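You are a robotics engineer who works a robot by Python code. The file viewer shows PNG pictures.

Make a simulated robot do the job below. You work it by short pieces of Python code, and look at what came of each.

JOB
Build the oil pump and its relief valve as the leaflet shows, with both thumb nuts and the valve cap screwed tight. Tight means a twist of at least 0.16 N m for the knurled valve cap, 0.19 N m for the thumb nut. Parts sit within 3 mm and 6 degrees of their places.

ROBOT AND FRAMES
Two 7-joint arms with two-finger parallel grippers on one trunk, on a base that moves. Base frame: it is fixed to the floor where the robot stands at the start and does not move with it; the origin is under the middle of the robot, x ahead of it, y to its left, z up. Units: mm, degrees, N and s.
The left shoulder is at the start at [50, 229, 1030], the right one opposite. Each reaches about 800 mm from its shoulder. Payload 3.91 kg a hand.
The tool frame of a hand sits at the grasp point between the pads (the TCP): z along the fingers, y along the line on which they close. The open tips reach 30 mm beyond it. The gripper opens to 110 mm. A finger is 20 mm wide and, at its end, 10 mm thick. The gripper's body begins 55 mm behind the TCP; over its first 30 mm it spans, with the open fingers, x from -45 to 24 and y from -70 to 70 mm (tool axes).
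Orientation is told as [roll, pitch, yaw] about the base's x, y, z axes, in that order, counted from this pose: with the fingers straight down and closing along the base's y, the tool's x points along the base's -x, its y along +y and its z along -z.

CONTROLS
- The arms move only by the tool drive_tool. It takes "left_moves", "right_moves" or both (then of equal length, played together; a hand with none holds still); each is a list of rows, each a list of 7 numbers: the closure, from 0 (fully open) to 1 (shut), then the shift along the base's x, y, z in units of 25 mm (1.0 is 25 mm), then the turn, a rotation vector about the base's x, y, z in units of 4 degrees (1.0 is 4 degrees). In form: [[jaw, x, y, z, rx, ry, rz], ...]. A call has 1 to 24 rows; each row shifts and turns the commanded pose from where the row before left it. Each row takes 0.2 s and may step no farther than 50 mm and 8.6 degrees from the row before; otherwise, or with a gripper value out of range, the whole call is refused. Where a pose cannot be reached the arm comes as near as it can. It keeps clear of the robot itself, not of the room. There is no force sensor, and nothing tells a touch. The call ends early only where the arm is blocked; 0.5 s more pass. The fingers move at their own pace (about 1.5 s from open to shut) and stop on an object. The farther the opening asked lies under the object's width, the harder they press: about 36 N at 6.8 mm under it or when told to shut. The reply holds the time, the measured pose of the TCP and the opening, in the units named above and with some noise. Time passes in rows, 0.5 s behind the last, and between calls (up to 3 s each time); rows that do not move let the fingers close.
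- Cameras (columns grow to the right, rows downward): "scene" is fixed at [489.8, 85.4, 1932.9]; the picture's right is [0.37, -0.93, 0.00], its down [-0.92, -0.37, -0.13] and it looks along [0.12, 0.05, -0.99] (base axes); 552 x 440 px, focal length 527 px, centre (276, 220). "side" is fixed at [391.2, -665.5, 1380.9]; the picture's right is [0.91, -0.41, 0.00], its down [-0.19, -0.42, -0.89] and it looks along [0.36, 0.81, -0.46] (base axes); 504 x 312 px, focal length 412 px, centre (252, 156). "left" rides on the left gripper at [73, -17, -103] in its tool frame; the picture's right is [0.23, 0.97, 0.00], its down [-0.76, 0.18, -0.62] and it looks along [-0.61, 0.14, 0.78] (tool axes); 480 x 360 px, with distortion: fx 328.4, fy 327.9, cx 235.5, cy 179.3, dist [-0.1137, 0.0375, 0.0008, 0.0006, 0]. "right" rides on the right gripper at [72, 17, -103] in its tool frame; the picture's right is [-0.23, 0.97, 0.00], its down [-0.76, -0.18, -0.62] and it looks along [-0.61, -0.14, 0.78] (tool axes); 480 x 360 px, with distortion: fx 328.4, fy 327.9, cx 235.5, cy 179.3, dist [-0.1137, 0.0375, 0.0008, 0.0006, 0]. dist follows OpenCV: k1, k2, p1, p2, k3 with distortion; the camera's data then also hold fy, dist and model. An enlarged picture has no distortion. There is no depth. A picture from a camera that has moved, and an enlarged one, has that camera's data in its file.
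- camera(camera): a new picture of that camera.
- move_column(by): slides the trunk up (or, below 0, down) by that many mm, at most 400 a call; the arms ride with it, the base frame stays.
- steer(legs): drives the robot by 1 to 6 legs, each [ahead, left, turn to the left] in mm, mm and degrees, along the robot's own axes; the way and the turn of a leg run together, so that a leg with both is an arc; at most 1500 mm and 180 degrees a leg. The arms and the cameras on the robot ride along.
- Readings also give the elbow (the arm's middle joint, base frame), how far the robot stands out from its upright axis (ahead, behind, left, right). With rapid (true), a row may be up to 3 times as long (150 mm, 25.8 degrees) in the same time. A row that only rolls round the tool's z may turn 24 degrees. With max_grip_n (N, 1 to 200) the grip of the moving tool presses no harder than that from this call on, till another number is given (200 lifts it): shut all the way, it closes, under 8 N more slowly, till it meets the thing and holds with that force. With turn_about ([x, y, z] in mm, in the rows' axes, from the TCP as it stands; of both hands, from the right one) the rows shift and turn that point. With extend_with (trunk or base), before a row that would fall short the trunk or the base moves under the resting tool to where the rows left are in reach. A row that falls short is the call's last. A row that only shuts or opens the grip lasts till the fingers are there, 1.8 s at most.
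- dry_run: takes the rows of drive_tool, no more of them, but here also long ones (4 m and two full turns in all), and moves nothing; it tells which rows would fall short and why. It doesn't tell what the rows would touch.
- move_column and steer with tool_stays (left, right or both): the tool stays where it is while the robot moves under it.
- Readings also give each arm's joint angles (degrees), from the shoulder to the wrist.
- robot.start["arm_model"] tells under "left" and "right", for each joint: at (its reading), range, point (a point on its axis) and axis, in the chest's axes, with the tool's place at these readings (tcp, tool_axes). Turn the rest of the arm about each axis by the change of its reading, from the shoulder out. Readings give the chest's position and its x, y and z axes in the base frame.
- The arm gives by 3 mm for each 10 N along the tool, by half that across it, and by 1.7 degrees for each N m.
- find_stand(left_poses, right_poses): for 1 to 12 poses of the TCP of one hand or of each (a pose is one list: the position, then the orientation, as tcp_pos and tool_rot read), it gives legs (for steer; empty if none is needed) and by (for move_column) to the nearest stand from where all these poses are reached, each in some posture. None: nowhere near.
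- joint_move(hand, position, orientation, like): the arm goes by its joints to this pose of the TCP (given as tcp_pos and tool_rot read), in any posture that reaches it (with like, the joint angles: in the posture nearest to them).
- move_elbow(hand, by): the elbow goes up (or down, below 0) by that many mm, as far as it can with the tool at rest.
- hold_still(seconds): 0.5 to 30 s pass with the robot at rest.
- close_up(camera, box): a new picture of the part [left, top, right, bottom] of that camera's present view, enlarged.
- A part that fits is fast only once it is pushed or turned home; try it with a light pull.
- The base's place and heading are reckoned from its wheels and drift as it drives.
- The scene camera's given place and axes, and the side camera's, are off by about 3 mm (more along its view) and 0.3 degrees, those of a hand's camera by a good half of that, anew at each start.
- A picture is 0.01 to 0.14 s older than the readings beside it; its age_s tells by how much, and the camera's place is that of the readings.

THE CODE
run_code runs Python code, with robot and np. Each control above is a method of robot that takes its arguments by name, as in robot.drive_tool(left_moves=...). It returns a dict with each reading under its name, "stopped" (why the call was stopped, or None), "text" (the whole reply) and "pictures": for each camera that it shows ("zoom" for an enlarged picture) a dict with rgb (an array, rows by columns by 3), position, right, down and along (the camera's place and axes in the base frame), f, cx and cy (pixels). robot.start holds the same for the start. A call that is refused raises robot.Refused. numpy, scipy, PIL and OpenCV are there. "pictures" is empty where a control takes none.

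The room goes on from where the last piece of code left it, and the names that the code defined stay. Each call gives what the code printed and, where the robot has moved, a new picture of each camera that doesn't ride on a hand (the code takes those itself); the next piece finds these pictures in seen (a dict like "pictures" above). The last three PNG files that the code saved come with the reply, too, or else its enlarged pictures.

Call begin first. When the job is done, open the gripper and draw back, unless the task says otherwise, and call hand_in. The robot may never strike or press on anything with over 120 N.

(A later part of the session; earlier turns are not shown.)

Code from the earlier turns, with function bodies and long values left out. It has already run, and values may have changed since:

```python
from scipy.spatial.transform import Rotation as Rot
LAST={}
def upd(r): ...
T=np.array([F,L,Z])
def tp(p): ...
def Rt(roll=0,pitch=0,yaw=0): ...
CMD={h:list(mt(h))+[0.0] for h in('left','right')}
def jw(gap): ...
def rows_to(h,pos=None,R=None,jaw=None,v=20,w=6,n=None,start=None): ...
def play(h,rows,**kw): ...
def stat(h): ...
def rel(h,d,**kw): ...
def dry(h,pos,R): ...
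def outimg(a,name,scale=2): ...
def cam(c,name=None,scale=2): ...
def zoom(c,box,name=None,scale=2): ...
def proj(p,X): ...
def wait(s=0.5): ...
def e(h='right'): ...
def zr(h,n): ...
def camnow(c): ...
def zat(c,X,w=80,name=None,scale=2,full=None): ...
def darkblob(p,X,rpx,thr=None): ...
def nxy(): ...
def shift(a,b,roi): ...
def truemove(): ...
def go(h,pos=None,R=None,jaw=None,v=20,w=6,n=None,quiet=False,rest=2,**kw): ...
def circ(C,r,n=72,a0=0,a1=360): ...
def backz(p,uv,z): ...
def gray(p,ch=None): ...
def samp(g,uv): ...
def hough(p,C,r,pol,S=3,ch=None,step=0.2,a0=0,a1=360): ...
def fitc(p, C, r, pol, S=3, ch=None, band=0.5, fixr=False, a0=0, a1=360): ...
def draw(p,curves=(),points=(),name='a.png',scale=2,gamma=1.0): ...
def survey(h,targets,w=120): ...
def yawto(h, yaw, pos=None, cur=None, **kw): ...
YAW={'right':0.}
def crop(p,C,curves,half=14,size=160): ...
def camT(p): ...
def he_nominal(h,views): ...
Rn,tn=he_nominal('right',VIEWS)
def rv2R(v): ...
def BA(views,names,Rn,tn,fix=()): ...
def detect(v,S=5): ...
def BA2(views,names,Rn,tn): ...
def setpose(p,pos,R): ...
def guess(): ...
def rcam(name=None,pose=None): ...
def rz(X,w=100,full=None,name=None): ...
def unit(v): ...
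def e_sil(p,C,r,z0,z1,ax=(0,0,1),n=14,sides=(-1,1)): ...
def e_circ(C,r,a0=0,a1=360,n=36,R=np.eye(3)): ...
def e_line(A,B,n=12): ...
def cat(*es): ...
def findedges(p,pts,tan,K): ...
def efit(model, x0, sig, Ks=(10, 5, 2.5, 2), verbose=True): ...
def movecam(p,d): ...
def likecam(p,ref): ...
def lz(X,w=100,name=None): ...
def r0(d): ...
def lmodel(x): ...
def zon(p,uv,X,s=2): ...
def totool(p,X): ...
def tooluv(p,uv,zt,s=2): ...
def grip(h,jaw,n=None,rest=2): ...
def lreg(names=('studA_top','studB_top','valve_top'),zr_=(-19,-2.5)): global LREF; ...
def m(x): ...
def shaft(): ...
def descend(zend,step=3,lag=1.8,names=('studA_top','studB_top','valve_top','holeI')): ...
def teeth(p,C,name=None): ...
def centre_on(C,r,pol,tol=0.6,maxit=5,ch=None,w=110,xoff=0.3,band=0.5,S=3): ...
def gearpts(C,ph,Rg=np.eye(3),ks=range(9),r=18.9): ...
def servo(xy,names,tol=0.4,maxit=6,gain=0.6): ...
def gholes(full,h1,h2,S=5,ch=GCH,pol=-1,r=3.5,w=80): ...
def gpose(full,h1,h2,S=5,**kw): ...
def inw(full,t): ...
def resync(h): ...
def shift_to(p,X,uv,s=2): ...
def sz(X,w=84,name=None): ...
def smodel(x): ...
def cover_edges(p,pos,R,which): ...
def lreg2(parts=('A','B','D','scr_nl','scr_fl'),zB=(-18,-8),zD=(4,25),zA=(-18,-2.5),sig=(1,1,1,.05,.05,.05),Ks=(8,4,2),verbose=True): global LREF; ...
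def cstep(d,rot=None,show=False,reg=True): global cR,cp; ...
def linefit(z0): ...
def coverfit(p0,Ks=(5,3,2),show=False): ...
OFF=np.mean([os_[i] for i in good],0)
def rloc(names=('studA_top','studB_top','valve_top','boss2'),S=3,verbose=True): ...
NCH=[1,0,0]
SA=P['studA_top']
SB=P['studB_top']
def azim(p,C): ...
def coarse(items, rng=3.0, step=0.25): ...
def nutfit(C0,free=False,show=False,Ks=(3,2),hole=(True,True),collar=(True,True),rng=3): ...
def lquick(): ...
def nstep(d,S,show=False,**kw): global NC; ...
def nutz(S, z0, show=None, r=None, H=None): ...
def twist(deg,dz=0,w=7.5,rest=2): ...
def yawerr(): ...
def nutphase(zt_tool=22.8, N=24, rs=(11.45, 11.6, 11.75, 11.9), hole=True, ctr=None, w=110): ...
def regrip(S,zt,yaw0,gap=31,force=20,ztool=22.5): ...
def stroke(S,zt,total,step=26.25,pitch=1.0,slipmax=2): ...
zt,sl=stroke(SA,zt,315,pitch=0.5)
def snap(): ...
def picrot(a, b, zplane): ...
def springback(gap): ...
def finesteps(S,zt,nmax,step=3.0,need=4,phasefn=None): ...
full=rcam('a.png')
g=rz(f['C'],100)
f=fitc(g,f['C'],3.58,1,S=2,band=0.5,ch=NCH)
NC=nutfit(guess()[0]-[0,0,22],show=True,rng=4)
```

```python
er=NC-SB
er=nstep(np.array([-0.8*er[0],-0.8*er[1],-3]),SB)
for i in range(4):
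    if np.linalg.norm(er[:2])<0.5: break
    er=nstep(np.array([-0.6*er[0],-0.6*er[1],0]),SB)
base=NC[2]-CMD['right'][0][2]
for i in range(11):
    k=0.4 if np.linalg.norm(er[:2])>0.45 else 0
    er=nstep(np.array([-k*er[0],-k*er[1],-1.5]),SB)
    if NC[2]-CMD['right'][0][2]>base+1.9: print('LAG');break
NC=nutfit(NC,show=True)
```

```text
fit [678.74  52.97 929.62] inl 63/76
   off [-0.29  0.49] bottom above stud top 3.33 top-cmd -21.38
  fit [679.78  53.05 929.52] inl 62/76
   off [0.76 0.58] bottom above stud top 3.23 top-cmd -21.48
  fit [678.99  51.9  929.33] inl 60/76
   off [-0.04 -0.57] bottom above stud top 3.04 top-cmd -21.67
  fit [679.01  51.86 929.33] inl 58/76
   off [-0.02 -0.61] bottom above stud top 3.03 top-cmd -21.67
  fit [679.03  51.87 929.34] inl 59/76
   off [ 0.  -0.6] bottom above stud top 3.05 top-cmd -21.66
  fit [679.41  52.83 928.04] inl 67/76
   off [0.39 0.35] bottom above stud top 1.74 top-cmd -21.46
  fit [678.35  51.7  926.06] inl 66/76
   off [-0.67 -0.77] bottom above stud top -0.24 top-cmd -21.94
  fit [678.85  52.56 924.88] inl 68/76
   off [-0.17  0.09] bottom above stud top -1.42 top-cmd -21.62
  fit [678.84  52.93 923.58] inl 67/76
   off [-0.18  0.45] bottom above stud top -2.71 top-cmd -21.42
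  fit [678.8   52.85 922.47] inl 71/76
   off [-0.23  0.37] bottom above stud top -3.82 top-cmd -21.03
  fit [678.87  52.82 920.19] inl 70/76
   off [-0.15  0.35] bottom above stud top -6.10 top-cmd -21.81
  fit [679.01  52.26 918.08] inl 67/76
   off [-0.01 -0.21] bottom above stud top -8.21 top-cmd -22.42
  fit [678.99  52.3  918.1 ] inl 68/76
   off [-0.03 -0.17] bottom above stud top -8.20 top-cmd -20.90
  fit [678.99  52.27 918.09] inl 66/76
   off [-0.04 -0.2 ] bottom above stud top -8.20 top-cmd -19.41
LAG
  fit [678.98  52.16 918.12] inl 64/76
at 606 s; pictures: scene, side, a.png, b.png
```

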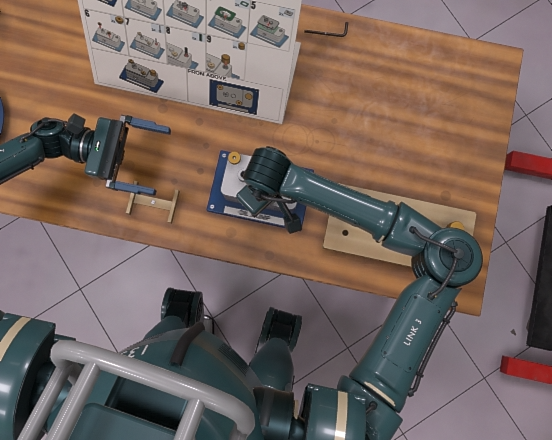

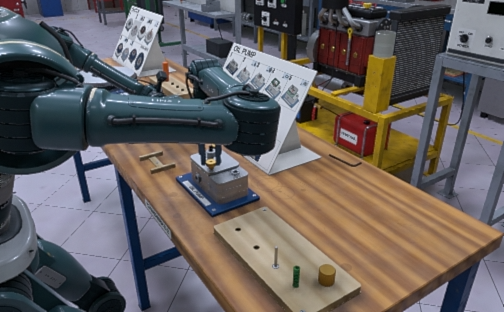

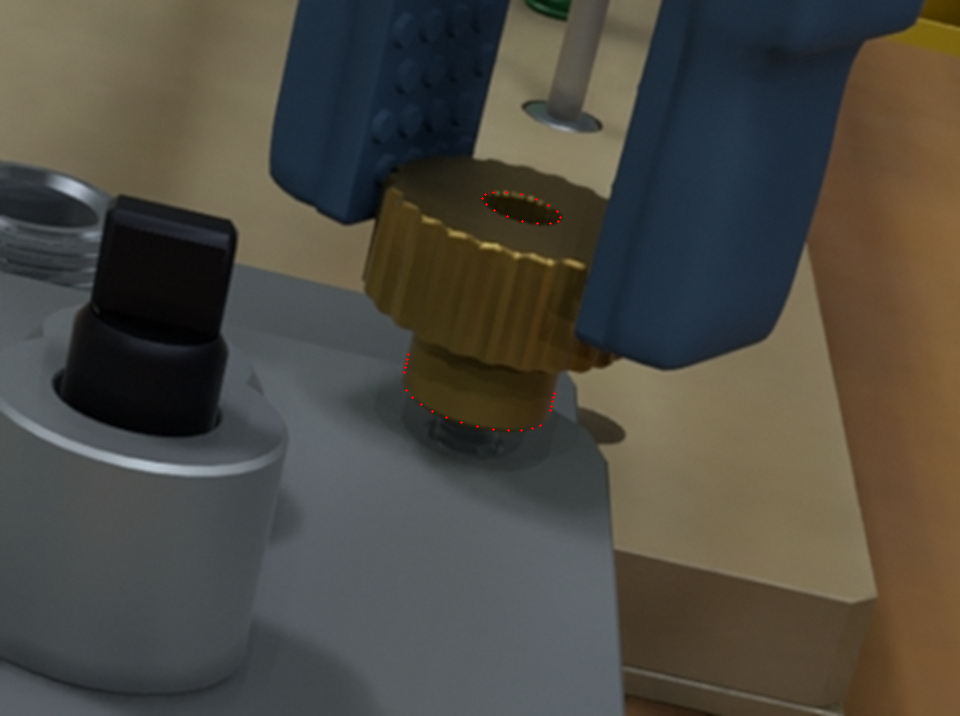

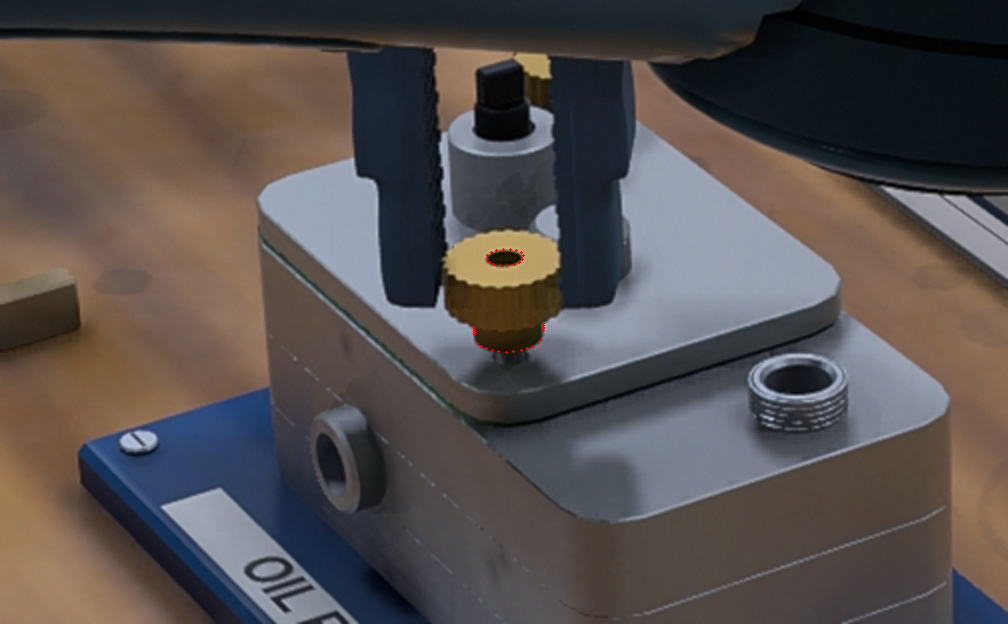

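```python
zt=NC[2]
zt,sl=stroke(SB,zt,315,pitch=0.6,slipmax=3)
regrip(SB,zt,55,ztool=20.5)
zt,sl=stroke(SB,zt,315,slipmax=3)
```

```text
28.75 [679.1  918.04] err [ 1.6  -1.63  5.89] [-0.08 -0.27  0.45] dphase -0.27 32.5 [0.02 0.22] -130.8 23.5
2.5 [679.05 917.95] err [ 1.29 -1.07  5.83] [ 0.02 -0.4   0.6 ] dphase 0.33 63.9 [-0.    0.24] -104.8 23.5
-23.75 [679.05 917.77] err [2.51 0.14 4.98] [ 0.   -0.    0.65] dphase -0.19 57.1 [-0.03  0.2 ] -78.9 23.5
-50.0 [679.08 917.85] err [2.89 0.58 4.92] [0.08 0.06 0.4 ] dphase -0.44 27.2 [-0.01  0.19] -52.4 23.5
-76.25 [679.09 917.76] err [2.58 1.14 4.76] [ 0.12 -0.07  0.45] dphase -0.47 24.3 [-0.11  0.09] -26.4 23.5
-102.5 [679.05 917.67] err [3.07 1.06 4.61] [ 0.13 -0.34  0.5 ] dphase 0.16 22.4 [-0.2   0.15] -0.5 23.5
-128.75 [679.01 917.68] err [3.17 1.65 4.85] [ 0.44 -0.09  0.35] dphase 0.26 7.8 [-0.02  0.02] 25.3 23.5
-155.0 [679.03 917.56] err [3.5  1.19 4.79] [ 0.4  -0.14  0.3 ] dphase -0.77 11.9 [-0.13  0.11] 51.3 23.5
-181.25 [679.05 917.57] err [ 4.25 -0.36  4.54] [ 0.1  -0.2   0.55] dphase 0.54 30.6 [-0.14  0.11] 76.9 23.5
-207.5 [679.03 917.48] err [ 2.87 -0.12  3.88] [ 0.27 -0.14  0.3 ] dphase 0.04 32.7 [-0.1  0.1] 102.8 23.5
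-233.75 [679.06 917.48] err [ 2.53 -0.37  3.83] [-0.18 -0.26  0.15] dphase -0.25 33.5 [-0.12  0.04] 129.5 23.5
-260.0 [679.06 917.39] err [ 3.43 -1.64  4.47] [-0.13 -0.43  0.5 ] dphase -0.02 38.8 [-0.19  0.12] 154.9 23.5
gap 30.6
in tool [ 0.18  0.37 22.81] r 3.63 inl 0.93
gap 24.1
28.75 [679.03 917.21] err [ 2.07 -0.09  3.33] [ 0.15 -0.49  0.15] dphase -0.16 34.1 [0.6  0.19] -130.3 24.1
2.5 [679.07 917.15] err [ 2.43 -0.96  3.31] [ 0.11 -0.2   0.1 ] dphase 0.23 65.4 [0.58 0.2 ] -104.4 24.1
-23.75 [679.09 917.19] err [ 2.4  -0.55  3.28] [-0.17 -0.14  0.55] dphase -0.07 54.1 [0.53 0.15] -78.6 24.1
-50.0 [679.06 917.01] err [2.48 1.16 4.05] [-0.01 -0.14  0.6 ] dphase -0.37 29.1 [0.56 0.17] -52.7 24.1
-76.25 [679.05 917.01] err [2.71 1.32 4.02] [-0.19 -0.05  0.55] dphase -0.59 22.1 [0.58 0.09] -26.5 24.1
-102.5 [679.06 916.91] err [3.57 0.98 3.4 ] [ 0.2  -0.04  0.4 ] dphase 0.08 22.5 [0.48 0.1 ] -0.6 24.1
-128.75 [678.95 916.84] err [3.76 0.94 3.37] [ 0.08 -0.06  0.05] dphase 0.19 9.1 [0.67 0.11] 25.6 24.1
-155.0 [679.   916.66] err [3.8  0.53 3.44] [ 0.27 -0.1   0.6 ] dphase -1.37 13.3 [0.75 0.19] 51.1 24.1
-181.25 [679.04 916.61] err [2.81 0.09 3.32] [ 0.19 -0.3   0.25] dphase -1.22 24.8 [1.16 0.15] 77.4 24.1
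-207.5 [679.08 916.59] err [2.91 0.07 3.29] [0.36 0.26 0.4 ] dphase -0.45 30.5 [1.28 0.15] 102.6 23.9
-233.75 [679.04 916.54] err [2.69 0.01 3.36] [ 0.32 -0.26  0.05] dphase -0.57 29.0 [1.27 0.09] 129.7 23.7
-260.0 [679.1  916.59] err [2.61 0.12 3.43] [-0.03 -0.41  0.4 ] dphase -0.47 37.1 [1.22 0.17] 155.2 23.7
at 652 s; pictures: scene, side, a.png, b.png
```

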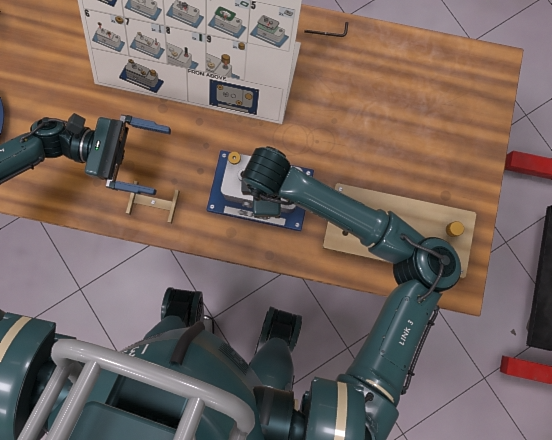

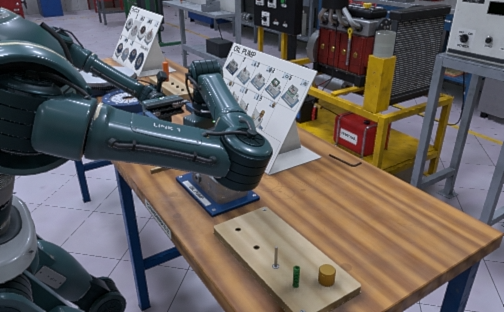

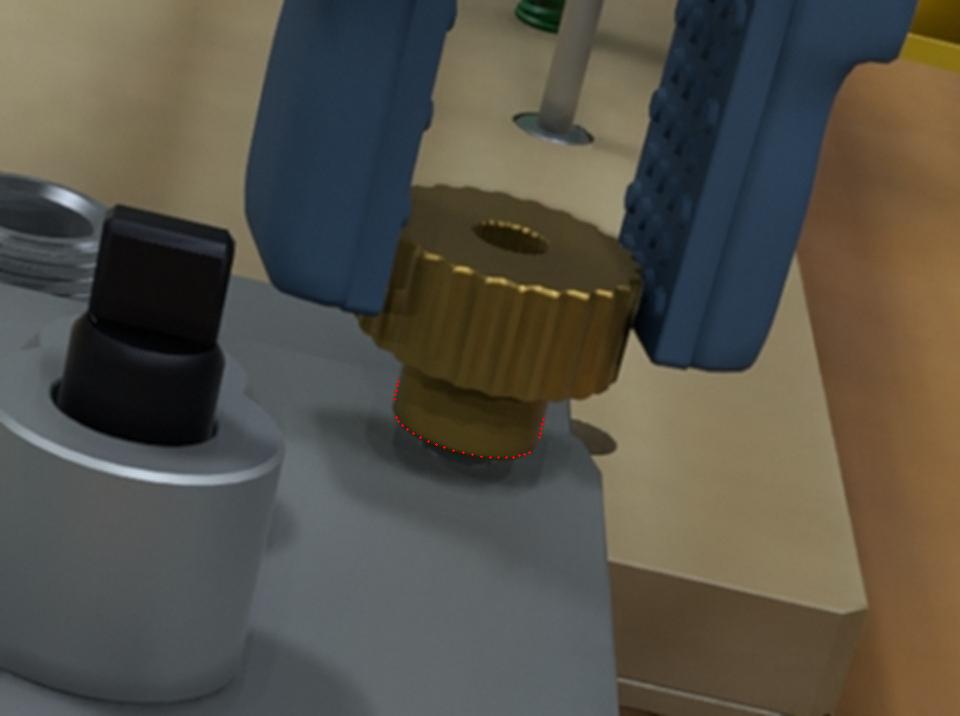

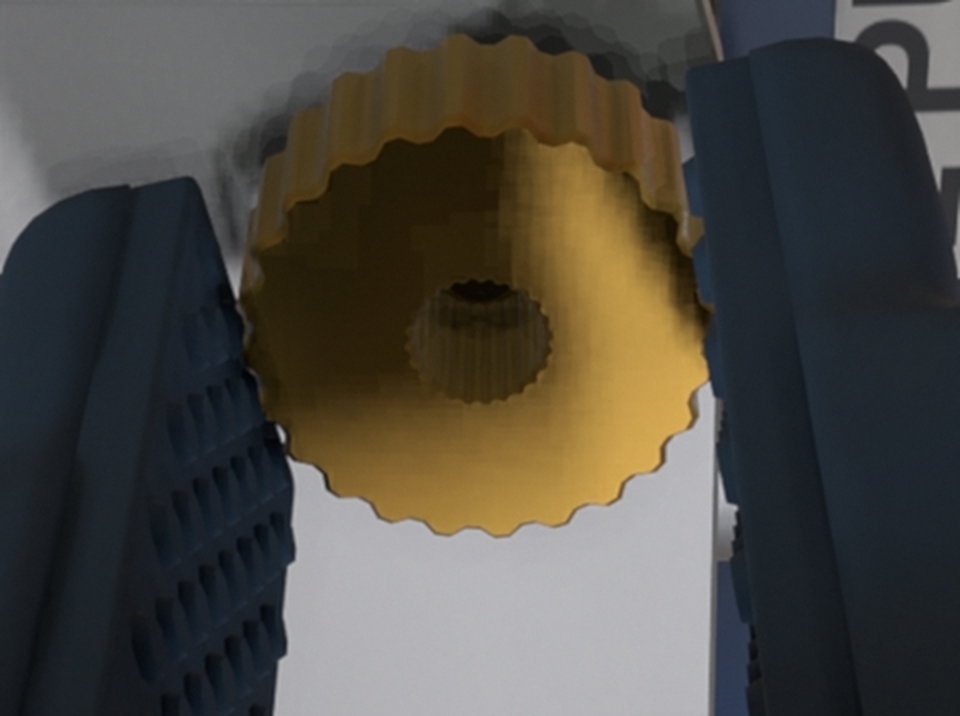

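```python
print('elbow',T@np.array(LAST['right_elbow']),LAST['right_joint angles'])
def regrip(S,zt,yaw0,gap=31,force=20,ztool=22.5,elbow=True):
    grip('right',jw(gap),rest=2)
    rel('right',[0,0,14],v=4,quiet=True)
    twist(yaw0-YAW['right'],w=8.4)
    ez=LAST['right_elbow'][2]
    if elbow and ez<1130:
        r=upd(robot.move_elbow(hand='right',by=float(1175-ez)));print('elbow',ez,'->',LAST['right_elbow'][2],r['stopped'],e()-OFF)
    go('right',[CMD['right'][0][0],CMD['right'][0][1],zt+ztool+0.8],v=3,quiet=True)
    g,f=centre_on([S[0],S[1],zt],3.6,0,ch=NCH,xoff=0.0,tol=0.7,maxit=4)
    grip('right',1.0,force,rest=4)
regrip(SB,zt,55,ztool=19)
zt,sl=stroke(SB,zt,315,slipmax=3)
print('elbow',T@np.array(LAST['right_elbow']))
```

```text
elbow [ 586.57 -228.72 1077.2 ] [68.4, 23.2, -73.4, 103.9, -108.1, 101.6, 155.2]
gap 30.9
in tool [ 1.02  0.93 21.93] r 3.59 inl 0.88
in tool [ 0.14  0.16 22.39] r 3.62 inl 0.93
gap 23.6
28.75 [679.04 916.44] err [ 3.04 -0.06  5.72] [ 0.1  -0.17  0.45] dphase 0.11 36.1 [-0.21  0.24] -130.7 23.6
2.5 [679.1  916.26] err [1.75 0.67 5.3 ] [ 0.01 -0.3   0.2 ] dphase 0.44 69.6 [-0.19  0.23] -104.4 23.6
-23.75 [679.08 916.09] err [1.83 1.16 5.17] [ 0.47 -0.42  0.35] dphase 0.38 60.0 [-0.16  0.19] -78.3 23.5
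-50.0 [679.09 915.96] err [2.14 1.21 3.84] [ 0.05 -0.22  0.4 ] dphase 0.94 30.3 [0.07 0.21] -52.5 23.5
-76.25 [679.08 916.  ] err [2.65 1.23 3.82] [ 0.05 -0.19  0.55] dphase 1.07 20.0 [0.3  0.17] -26.7 23.5
-102.5 [679.08 915.81] err [5.13 0.91 4.59] [ 0.39 -0.08  0.5 ] dphase 0.52 20.8 [0.27 0.16] -0.9 23.5
-128.75 [679.03 915.76] err [5.5  0.65 4.56] [0.2  0.09 0.35] dphase 0.82 8.8 [0.57 0.09] 25.2 23.5
-155.0 [679.04 915.8 ] err [5.56 0.43 4.64] [ 0.04 -0.09  0.5 ] dphase -0.35 13.4 [0.54 0.23] 51.3 23.5
-181.25 [679.06 915.62] err [3.   0.26 4.41] [ 0.19 -0.7   0.35] dphase 0.83 24.5 [0.61 0.19] 77.5 23.5
-207.5 [679.04 915.48] err [ 2.91 -0.24  4.28] [ 0.66 -0.46  0.2 ] dphase -0.11 35.2 [0.7  0.07] 103.1 23.5
-233.75 [679.06 915.56] err [4.52 0.3  4.65] [ 0.39 -0.7   0.25] dphase -0.07 33.5 [0.69 0.08] 129.6 23.5
-260.0 [679.03 915.58] err [4.23 0.35 4.63] [ 0.12 -0.69  0.4 ] dphase -0.30 37.4 [0.56 0.08] 155.4 23.5
elbow [ 589.26 -229.59 1077.8 ]
at 684 s; pictures: scene, side, a.png, b.png
```

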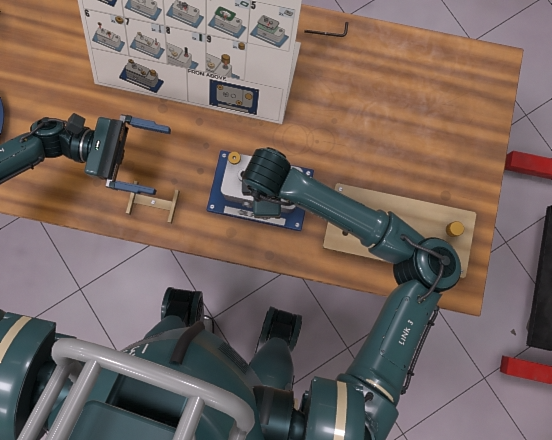

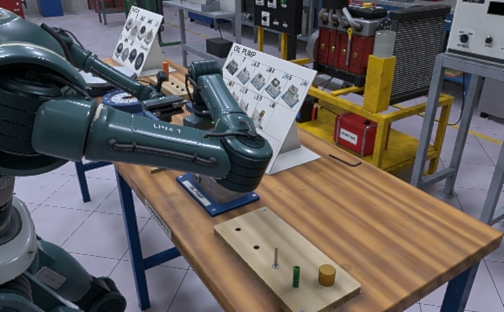

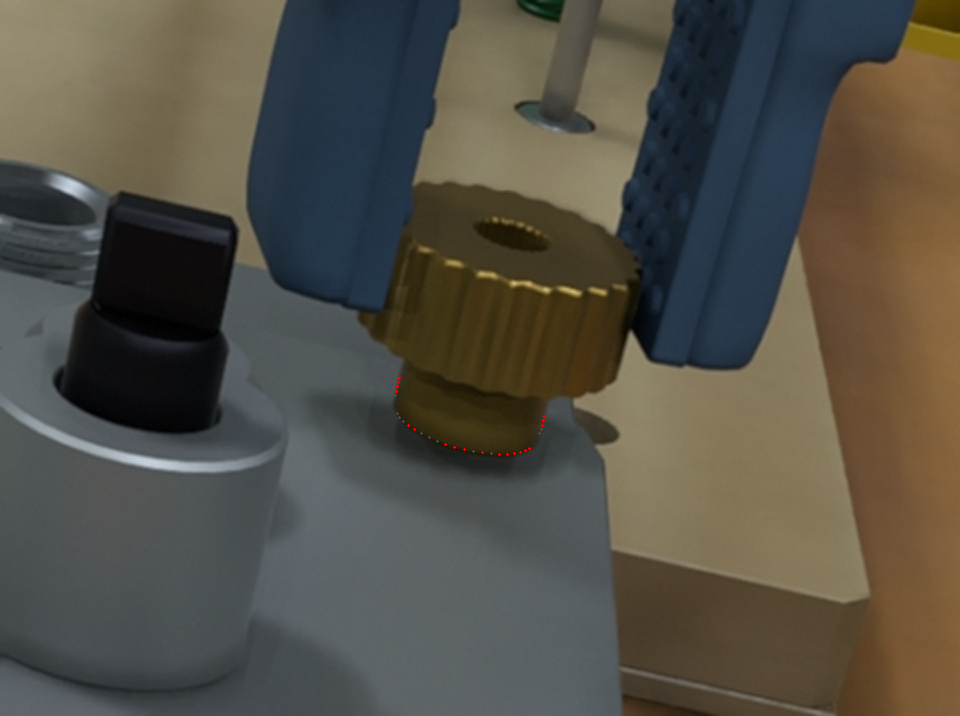

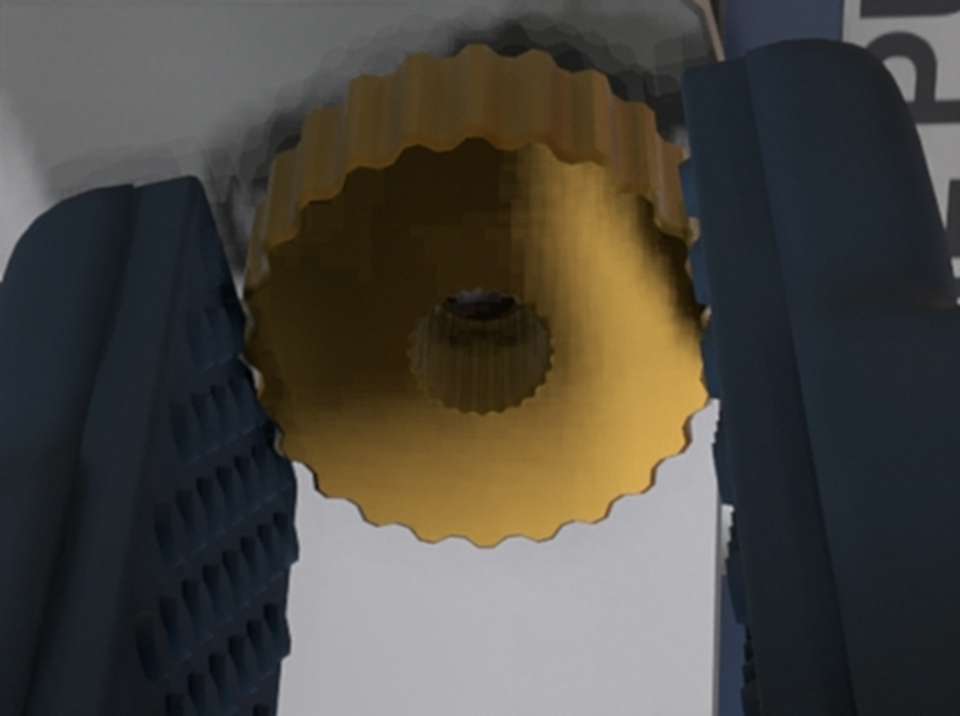

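```python
regrip(SB,zt,55,ztool=17.5,elbow=False)
zt,sl=stroke(SB,zt,315,slipmax=3)
if sl<3:
    regrip(SB,zt,55,ztool=17.5,elbow=False)
    zt,sl=stroke(SB,zt,315,slipmax=2)
```

```text
gap 30.6
in tool [ 0.08 -1.35 20.36] r 3.62 inl 0.94
in tool [ 1.01 -0.64 20.04] r 3.58 inl 0.89
in tool [ 0.2   0.42 19.81] r 3.59 inl 0.93
gap 24.2
28.75 [679.06 915.52] err [1.3  1.12 4.64] [-0.12 -0.41  0.95] dphase -0.17 32.3 [-1.61 -0.06] -130.8 24.2
2.5 [679.12 915.19] err [2.08 1.49 3.71] [ 0.21 -0.19  0.7 ] dphase 0.23 73.3 [-1.61 -0.01] -104.8 24.2
-23.75 [679.05 914.97] err [1.62 2.99 4.59] [0.22 0.01 0.55] dphase -0.07 56.3 [-1.56 -0.01] -78.8 24.1
-50.0 [679.   914.89] err [1.31 2.94 4.26] [ 0.13 -0.15  0.7 ] dphase -0.34 28.8 [-1.52  0.03] -52.8 24.1
-76.25 [679.06 915.01] err [2.79 3.3  4.43] [ 0.34 -0.12  0.75] dphase -1.36 21.7 [-1.13 -0.07] -27.1 24.0
-102.5 [679.07 915.19] err [3.36 0.67 3.6 ] [-0.02 -0.1   0.6 ] dphase -2.18 23.8 [ 0.81 -0.03] -0.9 23.5
-128.75 [679.07 915.04] err [3.03 0.52 3.68] [ 0.36 -0.03  0.95] dphase -1.24 10.4 [1.12 0.  ] 24.6 23.5
-155.0 [679.06 915.05] err [3.06 1.32 4.15] [0.27 0.13 0.6 ] dphase -0.49 13.6 [ 1.09 -0.04] 51.1 23.5
-181.25 [679.11 914.83] err [2.91 1.65 4.12] [ 0.4  -0.01  0.75] dphase 0.18 29.1 [ 1.11 -0.09] 76.8 23.5
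-207.5 [679.03 914.61] err [2.83 2.38 5.1 ] [ 0.45 -0.01  0.5 ] dphase -0.24 43.4 [ 1.16 -0.13] 102.7 23.5
-233.75 [679.04 914.53] err [2.98 2.66 5.17] [ 0.46 -0.28  0.95] dphase -0.40 31.4 [ 1.16 -0.18] 128.9 23.5
-260.0 [679.02 914.54] err [3.3  2.7  5.24] [ 0.62 -0.6   0.6 ] dphase -0.14 40.7 [ 1.03 -0.05] 154.8 23.5
gap 30.9
in tool [-0.51  0.98 20.55] r 3.60 inl 0.96
in tool [ 0.15  0.29 20.73] r 3.60 inl 0.92
gap 24.0
28.75 [679.06 914.76] err [ 1.96 -0.47  5.38] [ 0.27 -0.08  0.85] dphase -0.05 34.1 [-1.    0.04] -131.4 24.0
2.5 [679.07 914.49] err [2.24 0.6  5.15] [ 0.12 -0.29  0.9 ] dphase 0.25 77.0 [-0.95  0.07] -105.1 24.0
-23.75 [679.07 914.46] err [0.9  2.25 4.13] [-0.12 -0.28  0.55] dphase -0.06 63.4 [-0.93  0.08] -78.6 24.0
-50.0 [679.08 914.43] err [1.47 2.66 4.2 ] [ 0.35 -0.1   0.9 ] dphase -0.33 26.6 [-0.83  0.07] -53.1 24.0
-76.25 [679.05 914.4 ] err [3.1  2.08 5.37] [ 0.27 -0.24  0.65] dphase -0.60 24.0 [-0.69 -0.06] -26.7 24.0
-102.5 [679.05 914.49] err [ 3.11 -0.26  4.94] [-0.1   0.02  0.8 ] dphase 3.71 21.6 [1.73 0.04] -1.1 23.5
-128.75 [679.05 914.58] err [2.8  0.91 5.62] [-0.12 -0.16  0.75] dphase -2.34 12.0 [2.3  0.22] 25.0 23.7
SLIP/TIGHT
at 740 s; pictures: scene, side, a.png, b.png
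```

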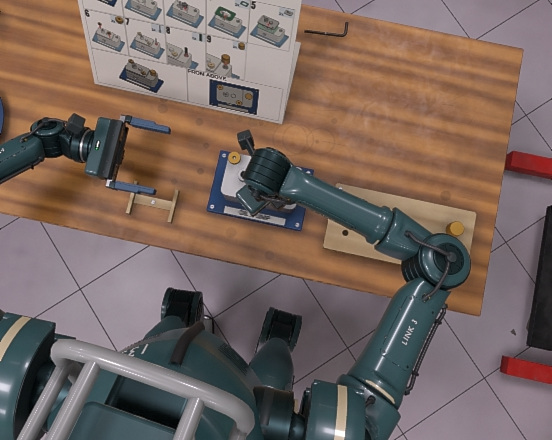

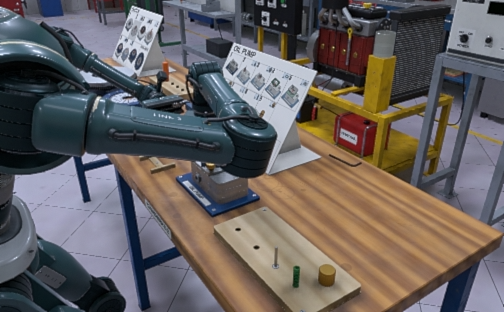

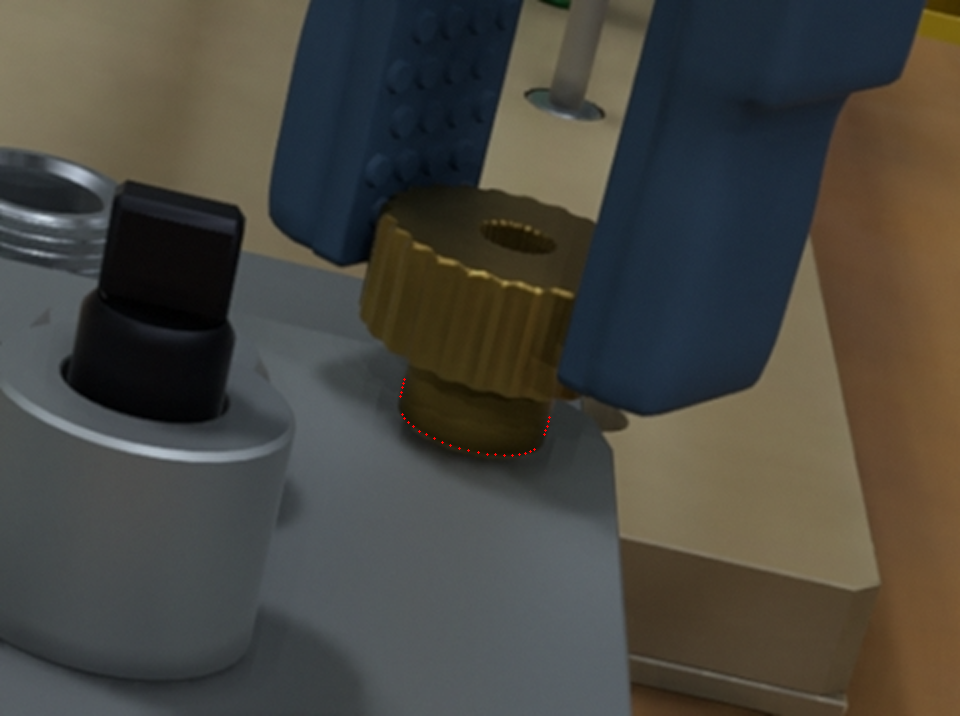

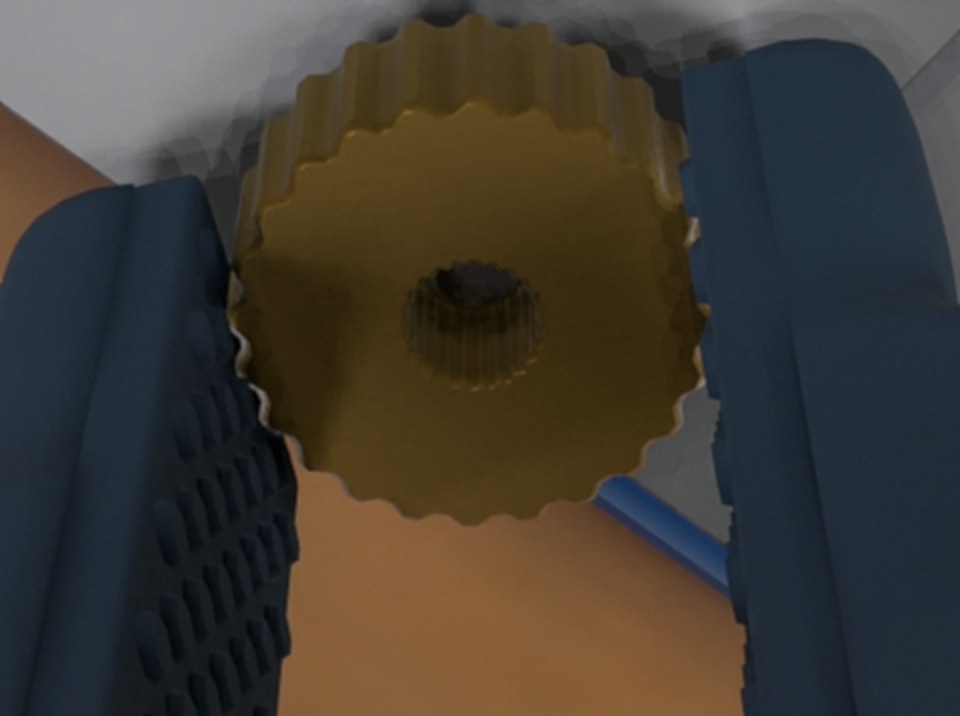

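```python
def baseline():
    v=[]
    for d in(-3,-3,-3,-3,-3,-3): twist(d,0,w=1.5,rest=1);v.append(yawerr()[2])
    return np.mean(v)
grip('right',jw(31),rest=2);rel('right',[0,0,14],v=4,quiet=True)
print('free lag',baseline())
regrip(SB,914.3,-112,ztool=18.5,force=25,elbow=False)
ok=finesteps(SB,zt,29)
print(nutz(SB,914.2,'a.png'))
```

```text
gap 30.6
free lag 0.9663864093433819
gap 30.6
in tool [ 3.95  0.9  22.  ] r 3.59 inl 0.44
in tool [ 1.53 -0.59 21.61] r 3.58 inl 0.65
in tool [-0.05 -0.01 21.89] r 3.60 inl 0.65
gap 24.0
-115.0 slip 0.59 (11) nut turned 2.4 lag 1.00 [-0.62  0.23] 24.0
-118.0 slip -0.27 (15) nut turned 5.7 lag 1.20 [-0.57  0.22] 24.0
-121.0 slip -0.41 (9) nut turned 9.1 lag 1.00 [-0.6   0.27] 24.0
-124.0 slip 0.28 (6) nut turned 11.8 lag 0.80 [-0.55  0.19] 24.0
-127.0 slip -0.39 (12) nut turned 15.2 lag 0.90 [-0.41  0.32] 24.0
-130.0 slip -0.56 (10) nut turned 18.8 lag 1.10 [-0.45  0.25] 24.0
-133.0 slip 0.40 (8) nut turned 21.4 lag 0.80 [-0.51  0.23] 24.0
-136.0 slip -0.12 (9) nut turned 24.5 lag 1.10 [-0.54  0.25] 24.0
-139.0 slip 0.79 (6) nut turned 26.7 lag 1.00 [-0.6   0.25] 24.0
-142.0 slip 0.85 (6) nut turned 28.8 lag 1.10 [-0.62  0.24] 24.2
-145.0 slip 0.67 (7) nut turned 31.2 lag 1.10 [-0.61  0.23] 24.2
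-148.0 slip 2.21 (10) nut turned 32.0 lag 0.90 [-0.17  0.23] 24.2
-151.0 slip 2.48 (10) nut turned 32.5 lag 1.30 [0.24 0.3 ] 23.9
-154.0 slip 2.90 (13) nut turned 32.6 lag 1.00 [0.4  0.36] 24.0
-157.0 slip 3.09 (13) nut turned 32.5 lag 1.10 [0.34 0.29] 23.5
STOPPED TURNING
[679.06 914.46]
at 767 s; pictures: scene, side, b.png, a.png
```

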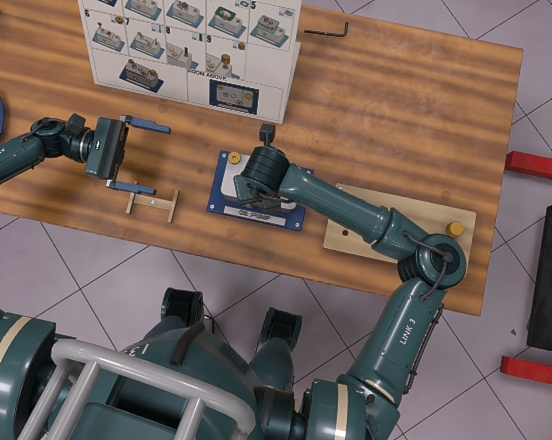

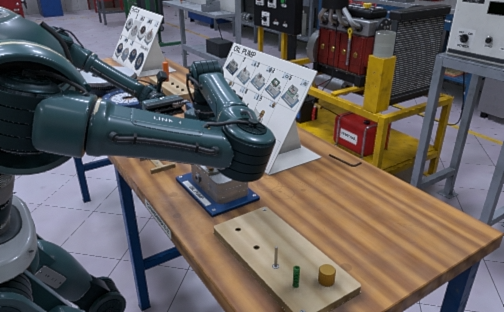

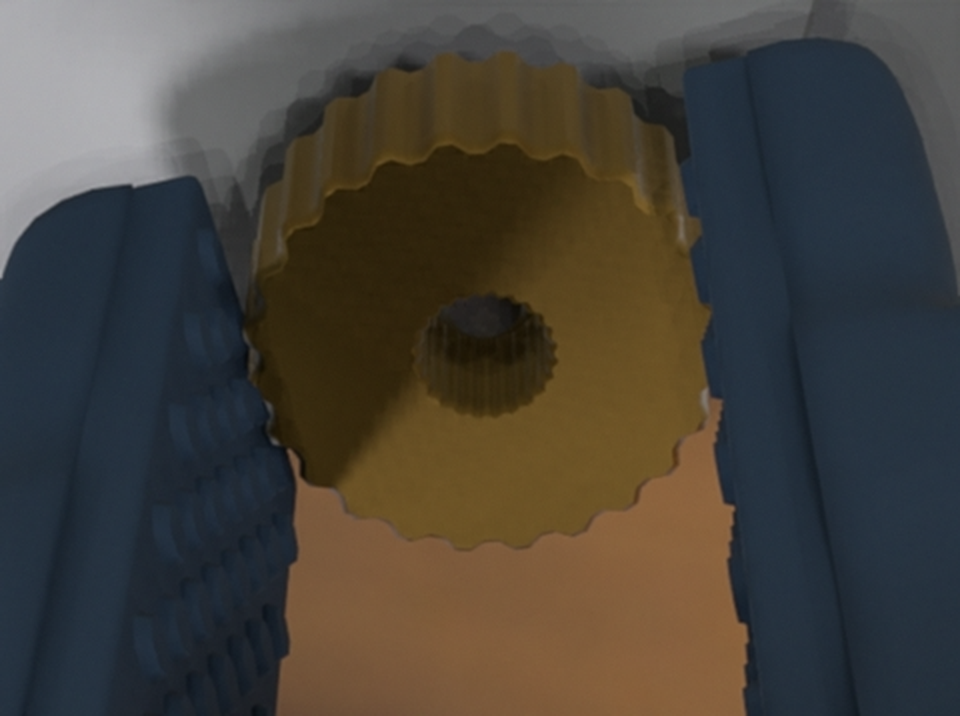

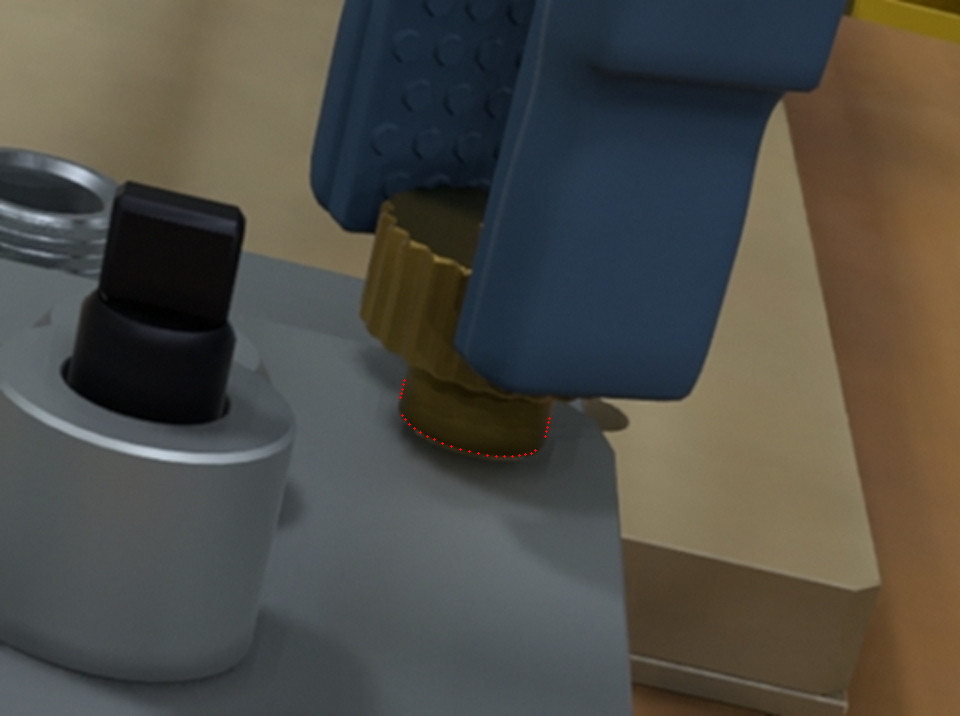

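```python
def lagnow():
    raw=tp(robot.camera(camera='right')['pictures']['right']);Rr=camT(raw)@Rn.T
    return np.degrees(Rot.from_matrix(Rr@CMD['right'][1].T).as_rotvec())[2],yawerr()[2]
def tighten(S,zt,yaw0,ztool,nfree=8,nturn=22,gap=30,force=200,phasefn=None,centre=None,step=3.0,minslip=8):
    phasefn=phasefn or nutphase
    grip('right',jw(gap),rest=2);rel('right',[0,0,14],v=4,quiet=True)
    twist(yaw0+nfree*step-YAW['right'],w=8.4)
    go('right',R=Rt(yaw=YAW['right']),quiet=True)
    fr=[]
    for i in range(nfree): twist(-step,0,w=1.5,rest=1);fr.append(lagnow())
    go('right',[CMD['right'][0][0],CMD['right'][0][1],zt+ztool+0.8],v=3,quiet=True)
    if centre: centre()
    else: centre_on([S[0],S[1],zt],3.6,0,ch=NCH,xoff=0.0,tol=0.5,maxit=5)
    pre=lagnow()
    play('right',[[1.0,0,0,0,0,0,0]]*8,max_grip_n=force)
    base=np.mean(fr,0);print('free lag',base,np.std(fr,0),'before grip',pre,'after',lagnow(),'gap',LAST['right_finger_gap'])
    ph=phasefn();ph0=ph[0];tot=0;run=0;log=[]
    for i in range(nturn):
        twist(-step,0,w=1.5,rest=1);lg=np.array(lagnow())-base;ph=phasefn();d=(ph0-ph[0]+2.25)%7.5-2.25;ph0=ph[0];tot+=step-d;log.append(lg.mean())
        print('%.1f slip %.2f (%.0f) turned %.1f lag'%(YAW['right'],d,ph[1],tot),lg,ph[2][:2],LAST['right_finger_gap'])
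        run=run+1 if d>0.6*step else 0
        if run>=minslip: break
    print('mean lag of last steps %.2f deg = %.2f N m'%(np.mean(log[-8:]),np.mean(log[-8:])/1.7))
    outimg(ph[3]['rgb'],'b.png');return tot
tot=tighten(SB,914.2,30,18.0)
print(nutz(SB,914.2,'a.png'))
```

```text
gap 29.7
in tool [ 4.39 -0.17 21.01] r 3.50 inl 0.75
in tool [ 0.15 -0.12 21.02] r 3.56 inl 0.93
free lag [1.05 1.1 ] [0.06 0.07] before grip (np.float64(0.9923162818748381), np.float64(1.1997351543947437)) after (np.float64(0.9531286765021247), np.float64(1.1996484971786145)) gap 23.5
27.0 slip 0.08 (32) turned 2.9 lag [0.11 0.2 ] [-0.76  0.15] 23.5
24.0 slip 0.09 (26) turned 5.8 lag [0.11 0.2 ] [-0.76  0.15] 23.5
21.0 slip -0.15 (24) turned 9.0 lag [ 0.07 -0.  ] [-0.74  0.14] 23.5
18.0 slip -0.24 (28) turned 12.2 lag [ 0.02 -0.  ] [-0.74  0.17] 23.5
15.0 slip -0.02 (39) turned 15.2 lag [ 0.06 -0.  ] [-0.73  0.14] 23.5
12.0 slip -0.02 (44) turned 18.3 lag [0.19 0.2 ] [-0.72  0.16] 23.5
9.0 slip 0.17 (55) turned 21.1 lag [ 0. -0.] [-0.74  0.14] 23.5
6.0 slip 0.27 (66) turned 23.8 lag [0.18 0.2 ] [-0.72  0.17] 23.5
3.0 slip 0.04 (68) turned 26.8 lag [0.06 0.1 ] [-0.72  0.16] 23.5
0.0 slip 0.06 (74) turned 29.7 lag [0.21 0.3 ] [-0.7   0.16] 23.5
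-3.0 slip 0.05 (70) turned 32.7 lag [0.07 0.1 ] [-0.73  0.17] 23.5
-6.0 slip -0.02 (71) turned 35.7 lag [0.1 0.2] [-0.73  0.14] 23.5
-9.0 slip 0.25 (71) turned 38.5 lag [0.21 0.2 ] [-0.77  0.18] 23.5
-12.0 slip 1.97 (70) turned 39.5 lag [0.38 0.3 ] [-0.84  0.16] 23.7
-15.0 slip 2.67 (69) turned 39.8 lag [0.26 0.3 ] [-0.78  0.18] 23.4
-18.0 slip 2.90 (65) turned 39.9 lag [0.22 0.2 ] [-0.76  0.18] 23.5
-21.0 slip 2.52 (65) turned 40.4 lag [0.25 0.3 ] [-0.91  0.17] 23.4
-24.0 slip 0.62 (58) turned 42.8 lag [0.03 0.1 ] [-0.9   0.19] 23.4
-27.0 slip 0.48 (58) turned 45.3 lag [0.29 0.4 ] [-1.    0.17] 23.4
-30.0 slip 0.20 (52) turned 48.1 lag [0.23 0.3 ] [-1.06  0.21] 23.4
-33.0 slip 0.18 (48) turned 50.9 lag [0.21 0.2 ] [-1.09  0.21] 23.4
-36.0 slip 0.18 (48) turned 53.8 lag [0.47 0.4 ] [-1.09  0.21] 23.4
mean lag of last steps 0.26 deg = 0.15 N m
[679.04 914.29]
at 802 s; pictures: scene, side, b.png, a.png
```

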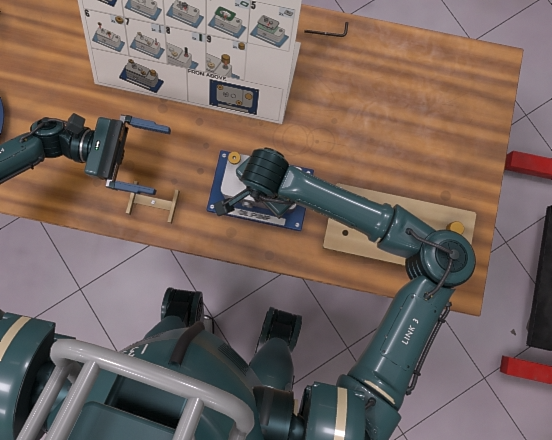

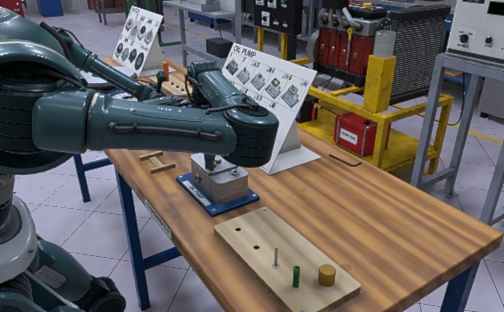

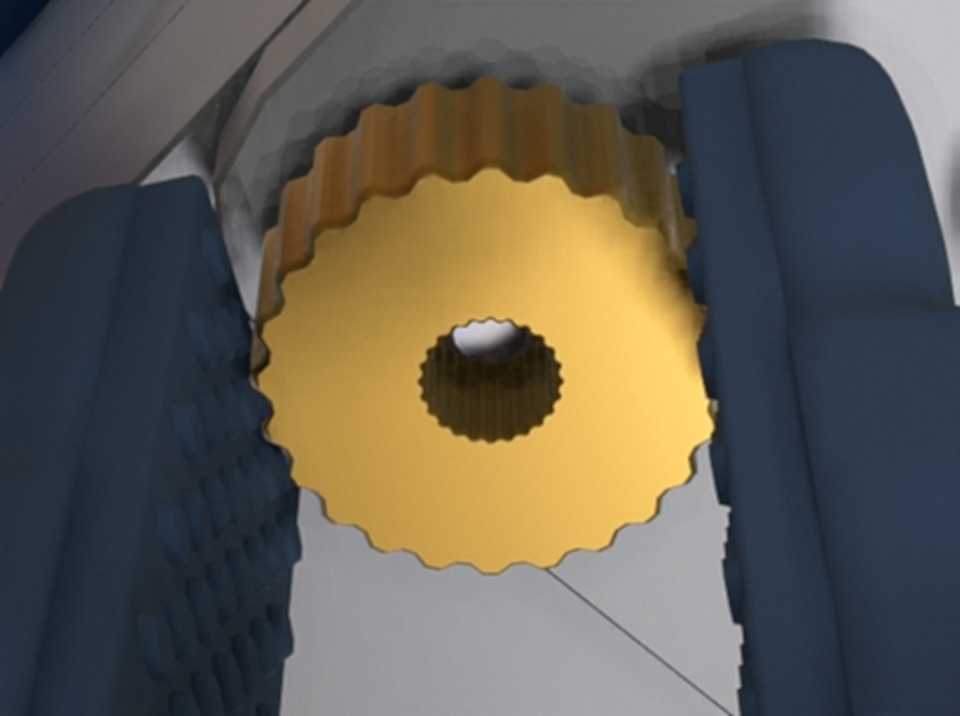

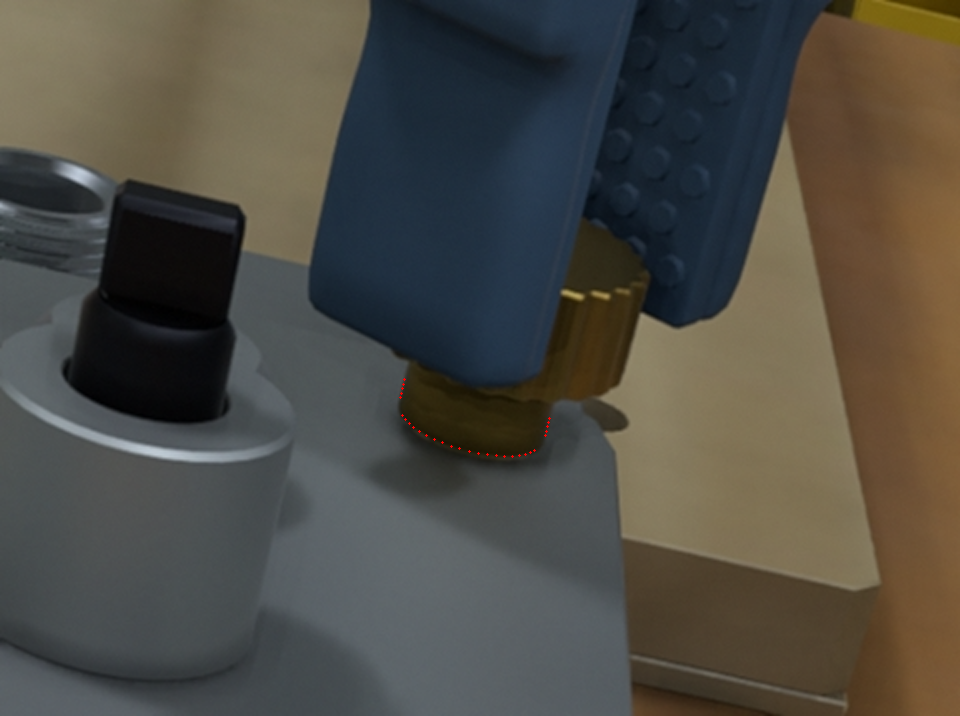

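```python
tot=tighten(SB,914.2,15,18.0,nturn=16)
tot=tighten(SB,914.2,15,18.0,nturn=16)
print(nutz(SB,914.2,'a.png'))
```

```text
gap 30.3
in tool [ 0.17 -0.47 20.49] r 3.59 inl 0.99
free lag [0.98 1.02] [0.1  0.12] before grip (np.float64(1.1044485693097639), np.float64(1.1992091186630995)) after (np.float64(1.0915131353949912), np.float64(1.1989451869371552)) gap 23.7
12.0 slip 0.03 (50) turned 3.0 lag [0.35 0.27] [-1.11  0.07] 23.7
9.0 slip 0.10 (59) turned 5.9 lag [0.41 0.37] [-1.1   0.08] 23.7
6.0 slip 0.07 (67) turned 8.8 lag [0.31 0.37] [-1.11  0.09] 23.7
3.0 slip 0.02 (70) turned 11.8 lag [0.68 0.57] [-1.11  0.07] 23.7
0.0 slip 0.03 (73) turned 14.8 lag [0.52 0.47] [-1.11  0.09] 23.7
-3.0 slip 0.03 (70) turned 17.7 lag [0.16 0.27] [-1.11  0.09] 23.7
-6.0 slip 0.03 (72) turned 20.7 lag [0.31 0.47] [-1.1   0.09] 23.7
-9.0 slip 0.02 (70) turned 23.7 lag [0.41 0.47] [-1.12  0.09] 23.7
-12.0 slip 0.03 (71) turned 26.7 lag [0.44 0.27] [-1.06  0.08] 23.7
-15.0 slip 0.10 (68) turned 29.5 lag [0.37 0.48] [-1.06  0.1 ] 23.7
-18.0 slip 0.06 (65) turned 32.5 lag [0.53 0.58] [-1.05  0.09] 23.7
-21.0 slip 0.02 (64) turned 35.5 lag [0.45 0.38] [-1.05  0.09] 23.7
-24.0 slip 0.52 (61) turned 37.9 lag [0.47 0.48] [-0.95  0.11] 23.7
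-27.0 slip 0.21 (58) turned 40.7 lag [0.62 0.58] [-0.93  0.14] 23.9
-30.0 slip 0.48 (56) turned 43.3 lag [0.56 0.67] [-0.92  0.13] 23.9
-33.0 slip 0.51 (48) turned 45.7 lag [0.63 0.57] [-0.94  0.13] 23.9
mean lag of last steps 0.50 deg = 0.30 N m
gap 29.4
in tool [-1.32 -1.05 21.88] r 3.59 inl 0.99
in tool [ 0.33 -0.02 21.03] r 3.59 inl 1.00
free lag [0.95 0.97] [0.14 0.08] before grip (np.float64(1.0361605526394144), np.float64(0.9000000000000203)) after (np.float64(0.9657960663472865), np.float64(0.899912276607717)) gap 23.1
12.0 slip 2.77 (50) turned 0.2 lag [0.07 0.03] [-0.47  0.14] 23.1
9.0 slip 2.38 (60) turned 0.9 lag [0.46 0.42] [-0.6   0.13] 23.0
6.0 slip 1.69 (65) turned 2.2 lag [0.29 0.23] [-0.41  0.13] 23.0
3.0 slip 0.50 (70) turned 4.7 lag [0.84 0.73] [-0.32  0.16] 23.0
0.0 slip 0.82 (72) turned 6.8 lag [0.38 0.43] [-0.29  0.15] 23.0
-3.0 slip 0.39 (71) turned 9.5 lag [0.78 0.73] [-0.25  0.18] 23.0
-6.0 slip 0.25 (67) turned 12.2 lag [0.54 0.53] [-0.22  0.17] 23.1
-9.0 slip 0.42 (67) turned 14.8 lag [0.61 0.53] [-0.18  0.17] 23.1
-12.0 slip 0.32 (67) turned 17.5 lag [0.35 0.42] [-0.15  0.17] 23.1
-15.0 slip 0.10 (64) turned 20.4 lag [0.73 0.83] [-0.15  0.17] 23.1
-18.0 slip 0.29 (64) turned 23.1 lag [0.67 0.62] [-0.12  0.17] 23.1
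-21.0 slip 0.18 (59) turned 25.9 lag [1.09 1.03] [-0.11  0.18] 23.1
-24.0 slip 0.36 (56) turned 28.5 lag [0.78 0.83] [-0.04  0.19] 23.1
-27.0 slip 0.26 (57) turned 31.3 lag [0.55 0.63] [-0.02  0.2 ] 23.1
-30.0 slip 0.05 (53) turned 34.2 lag [0.44 0.43] [-0.05  0.2 ] 23.1
-33.0 slip 0.10 (49) turned 37.1 lag [0.76 0.63] [-0.05  0.2 ] 23.1
mean lag of last steps 0.67 deg = 0.40 N m
[679.  914.1]
at 858 s; pictures: scene, side, b.png, a.png
```

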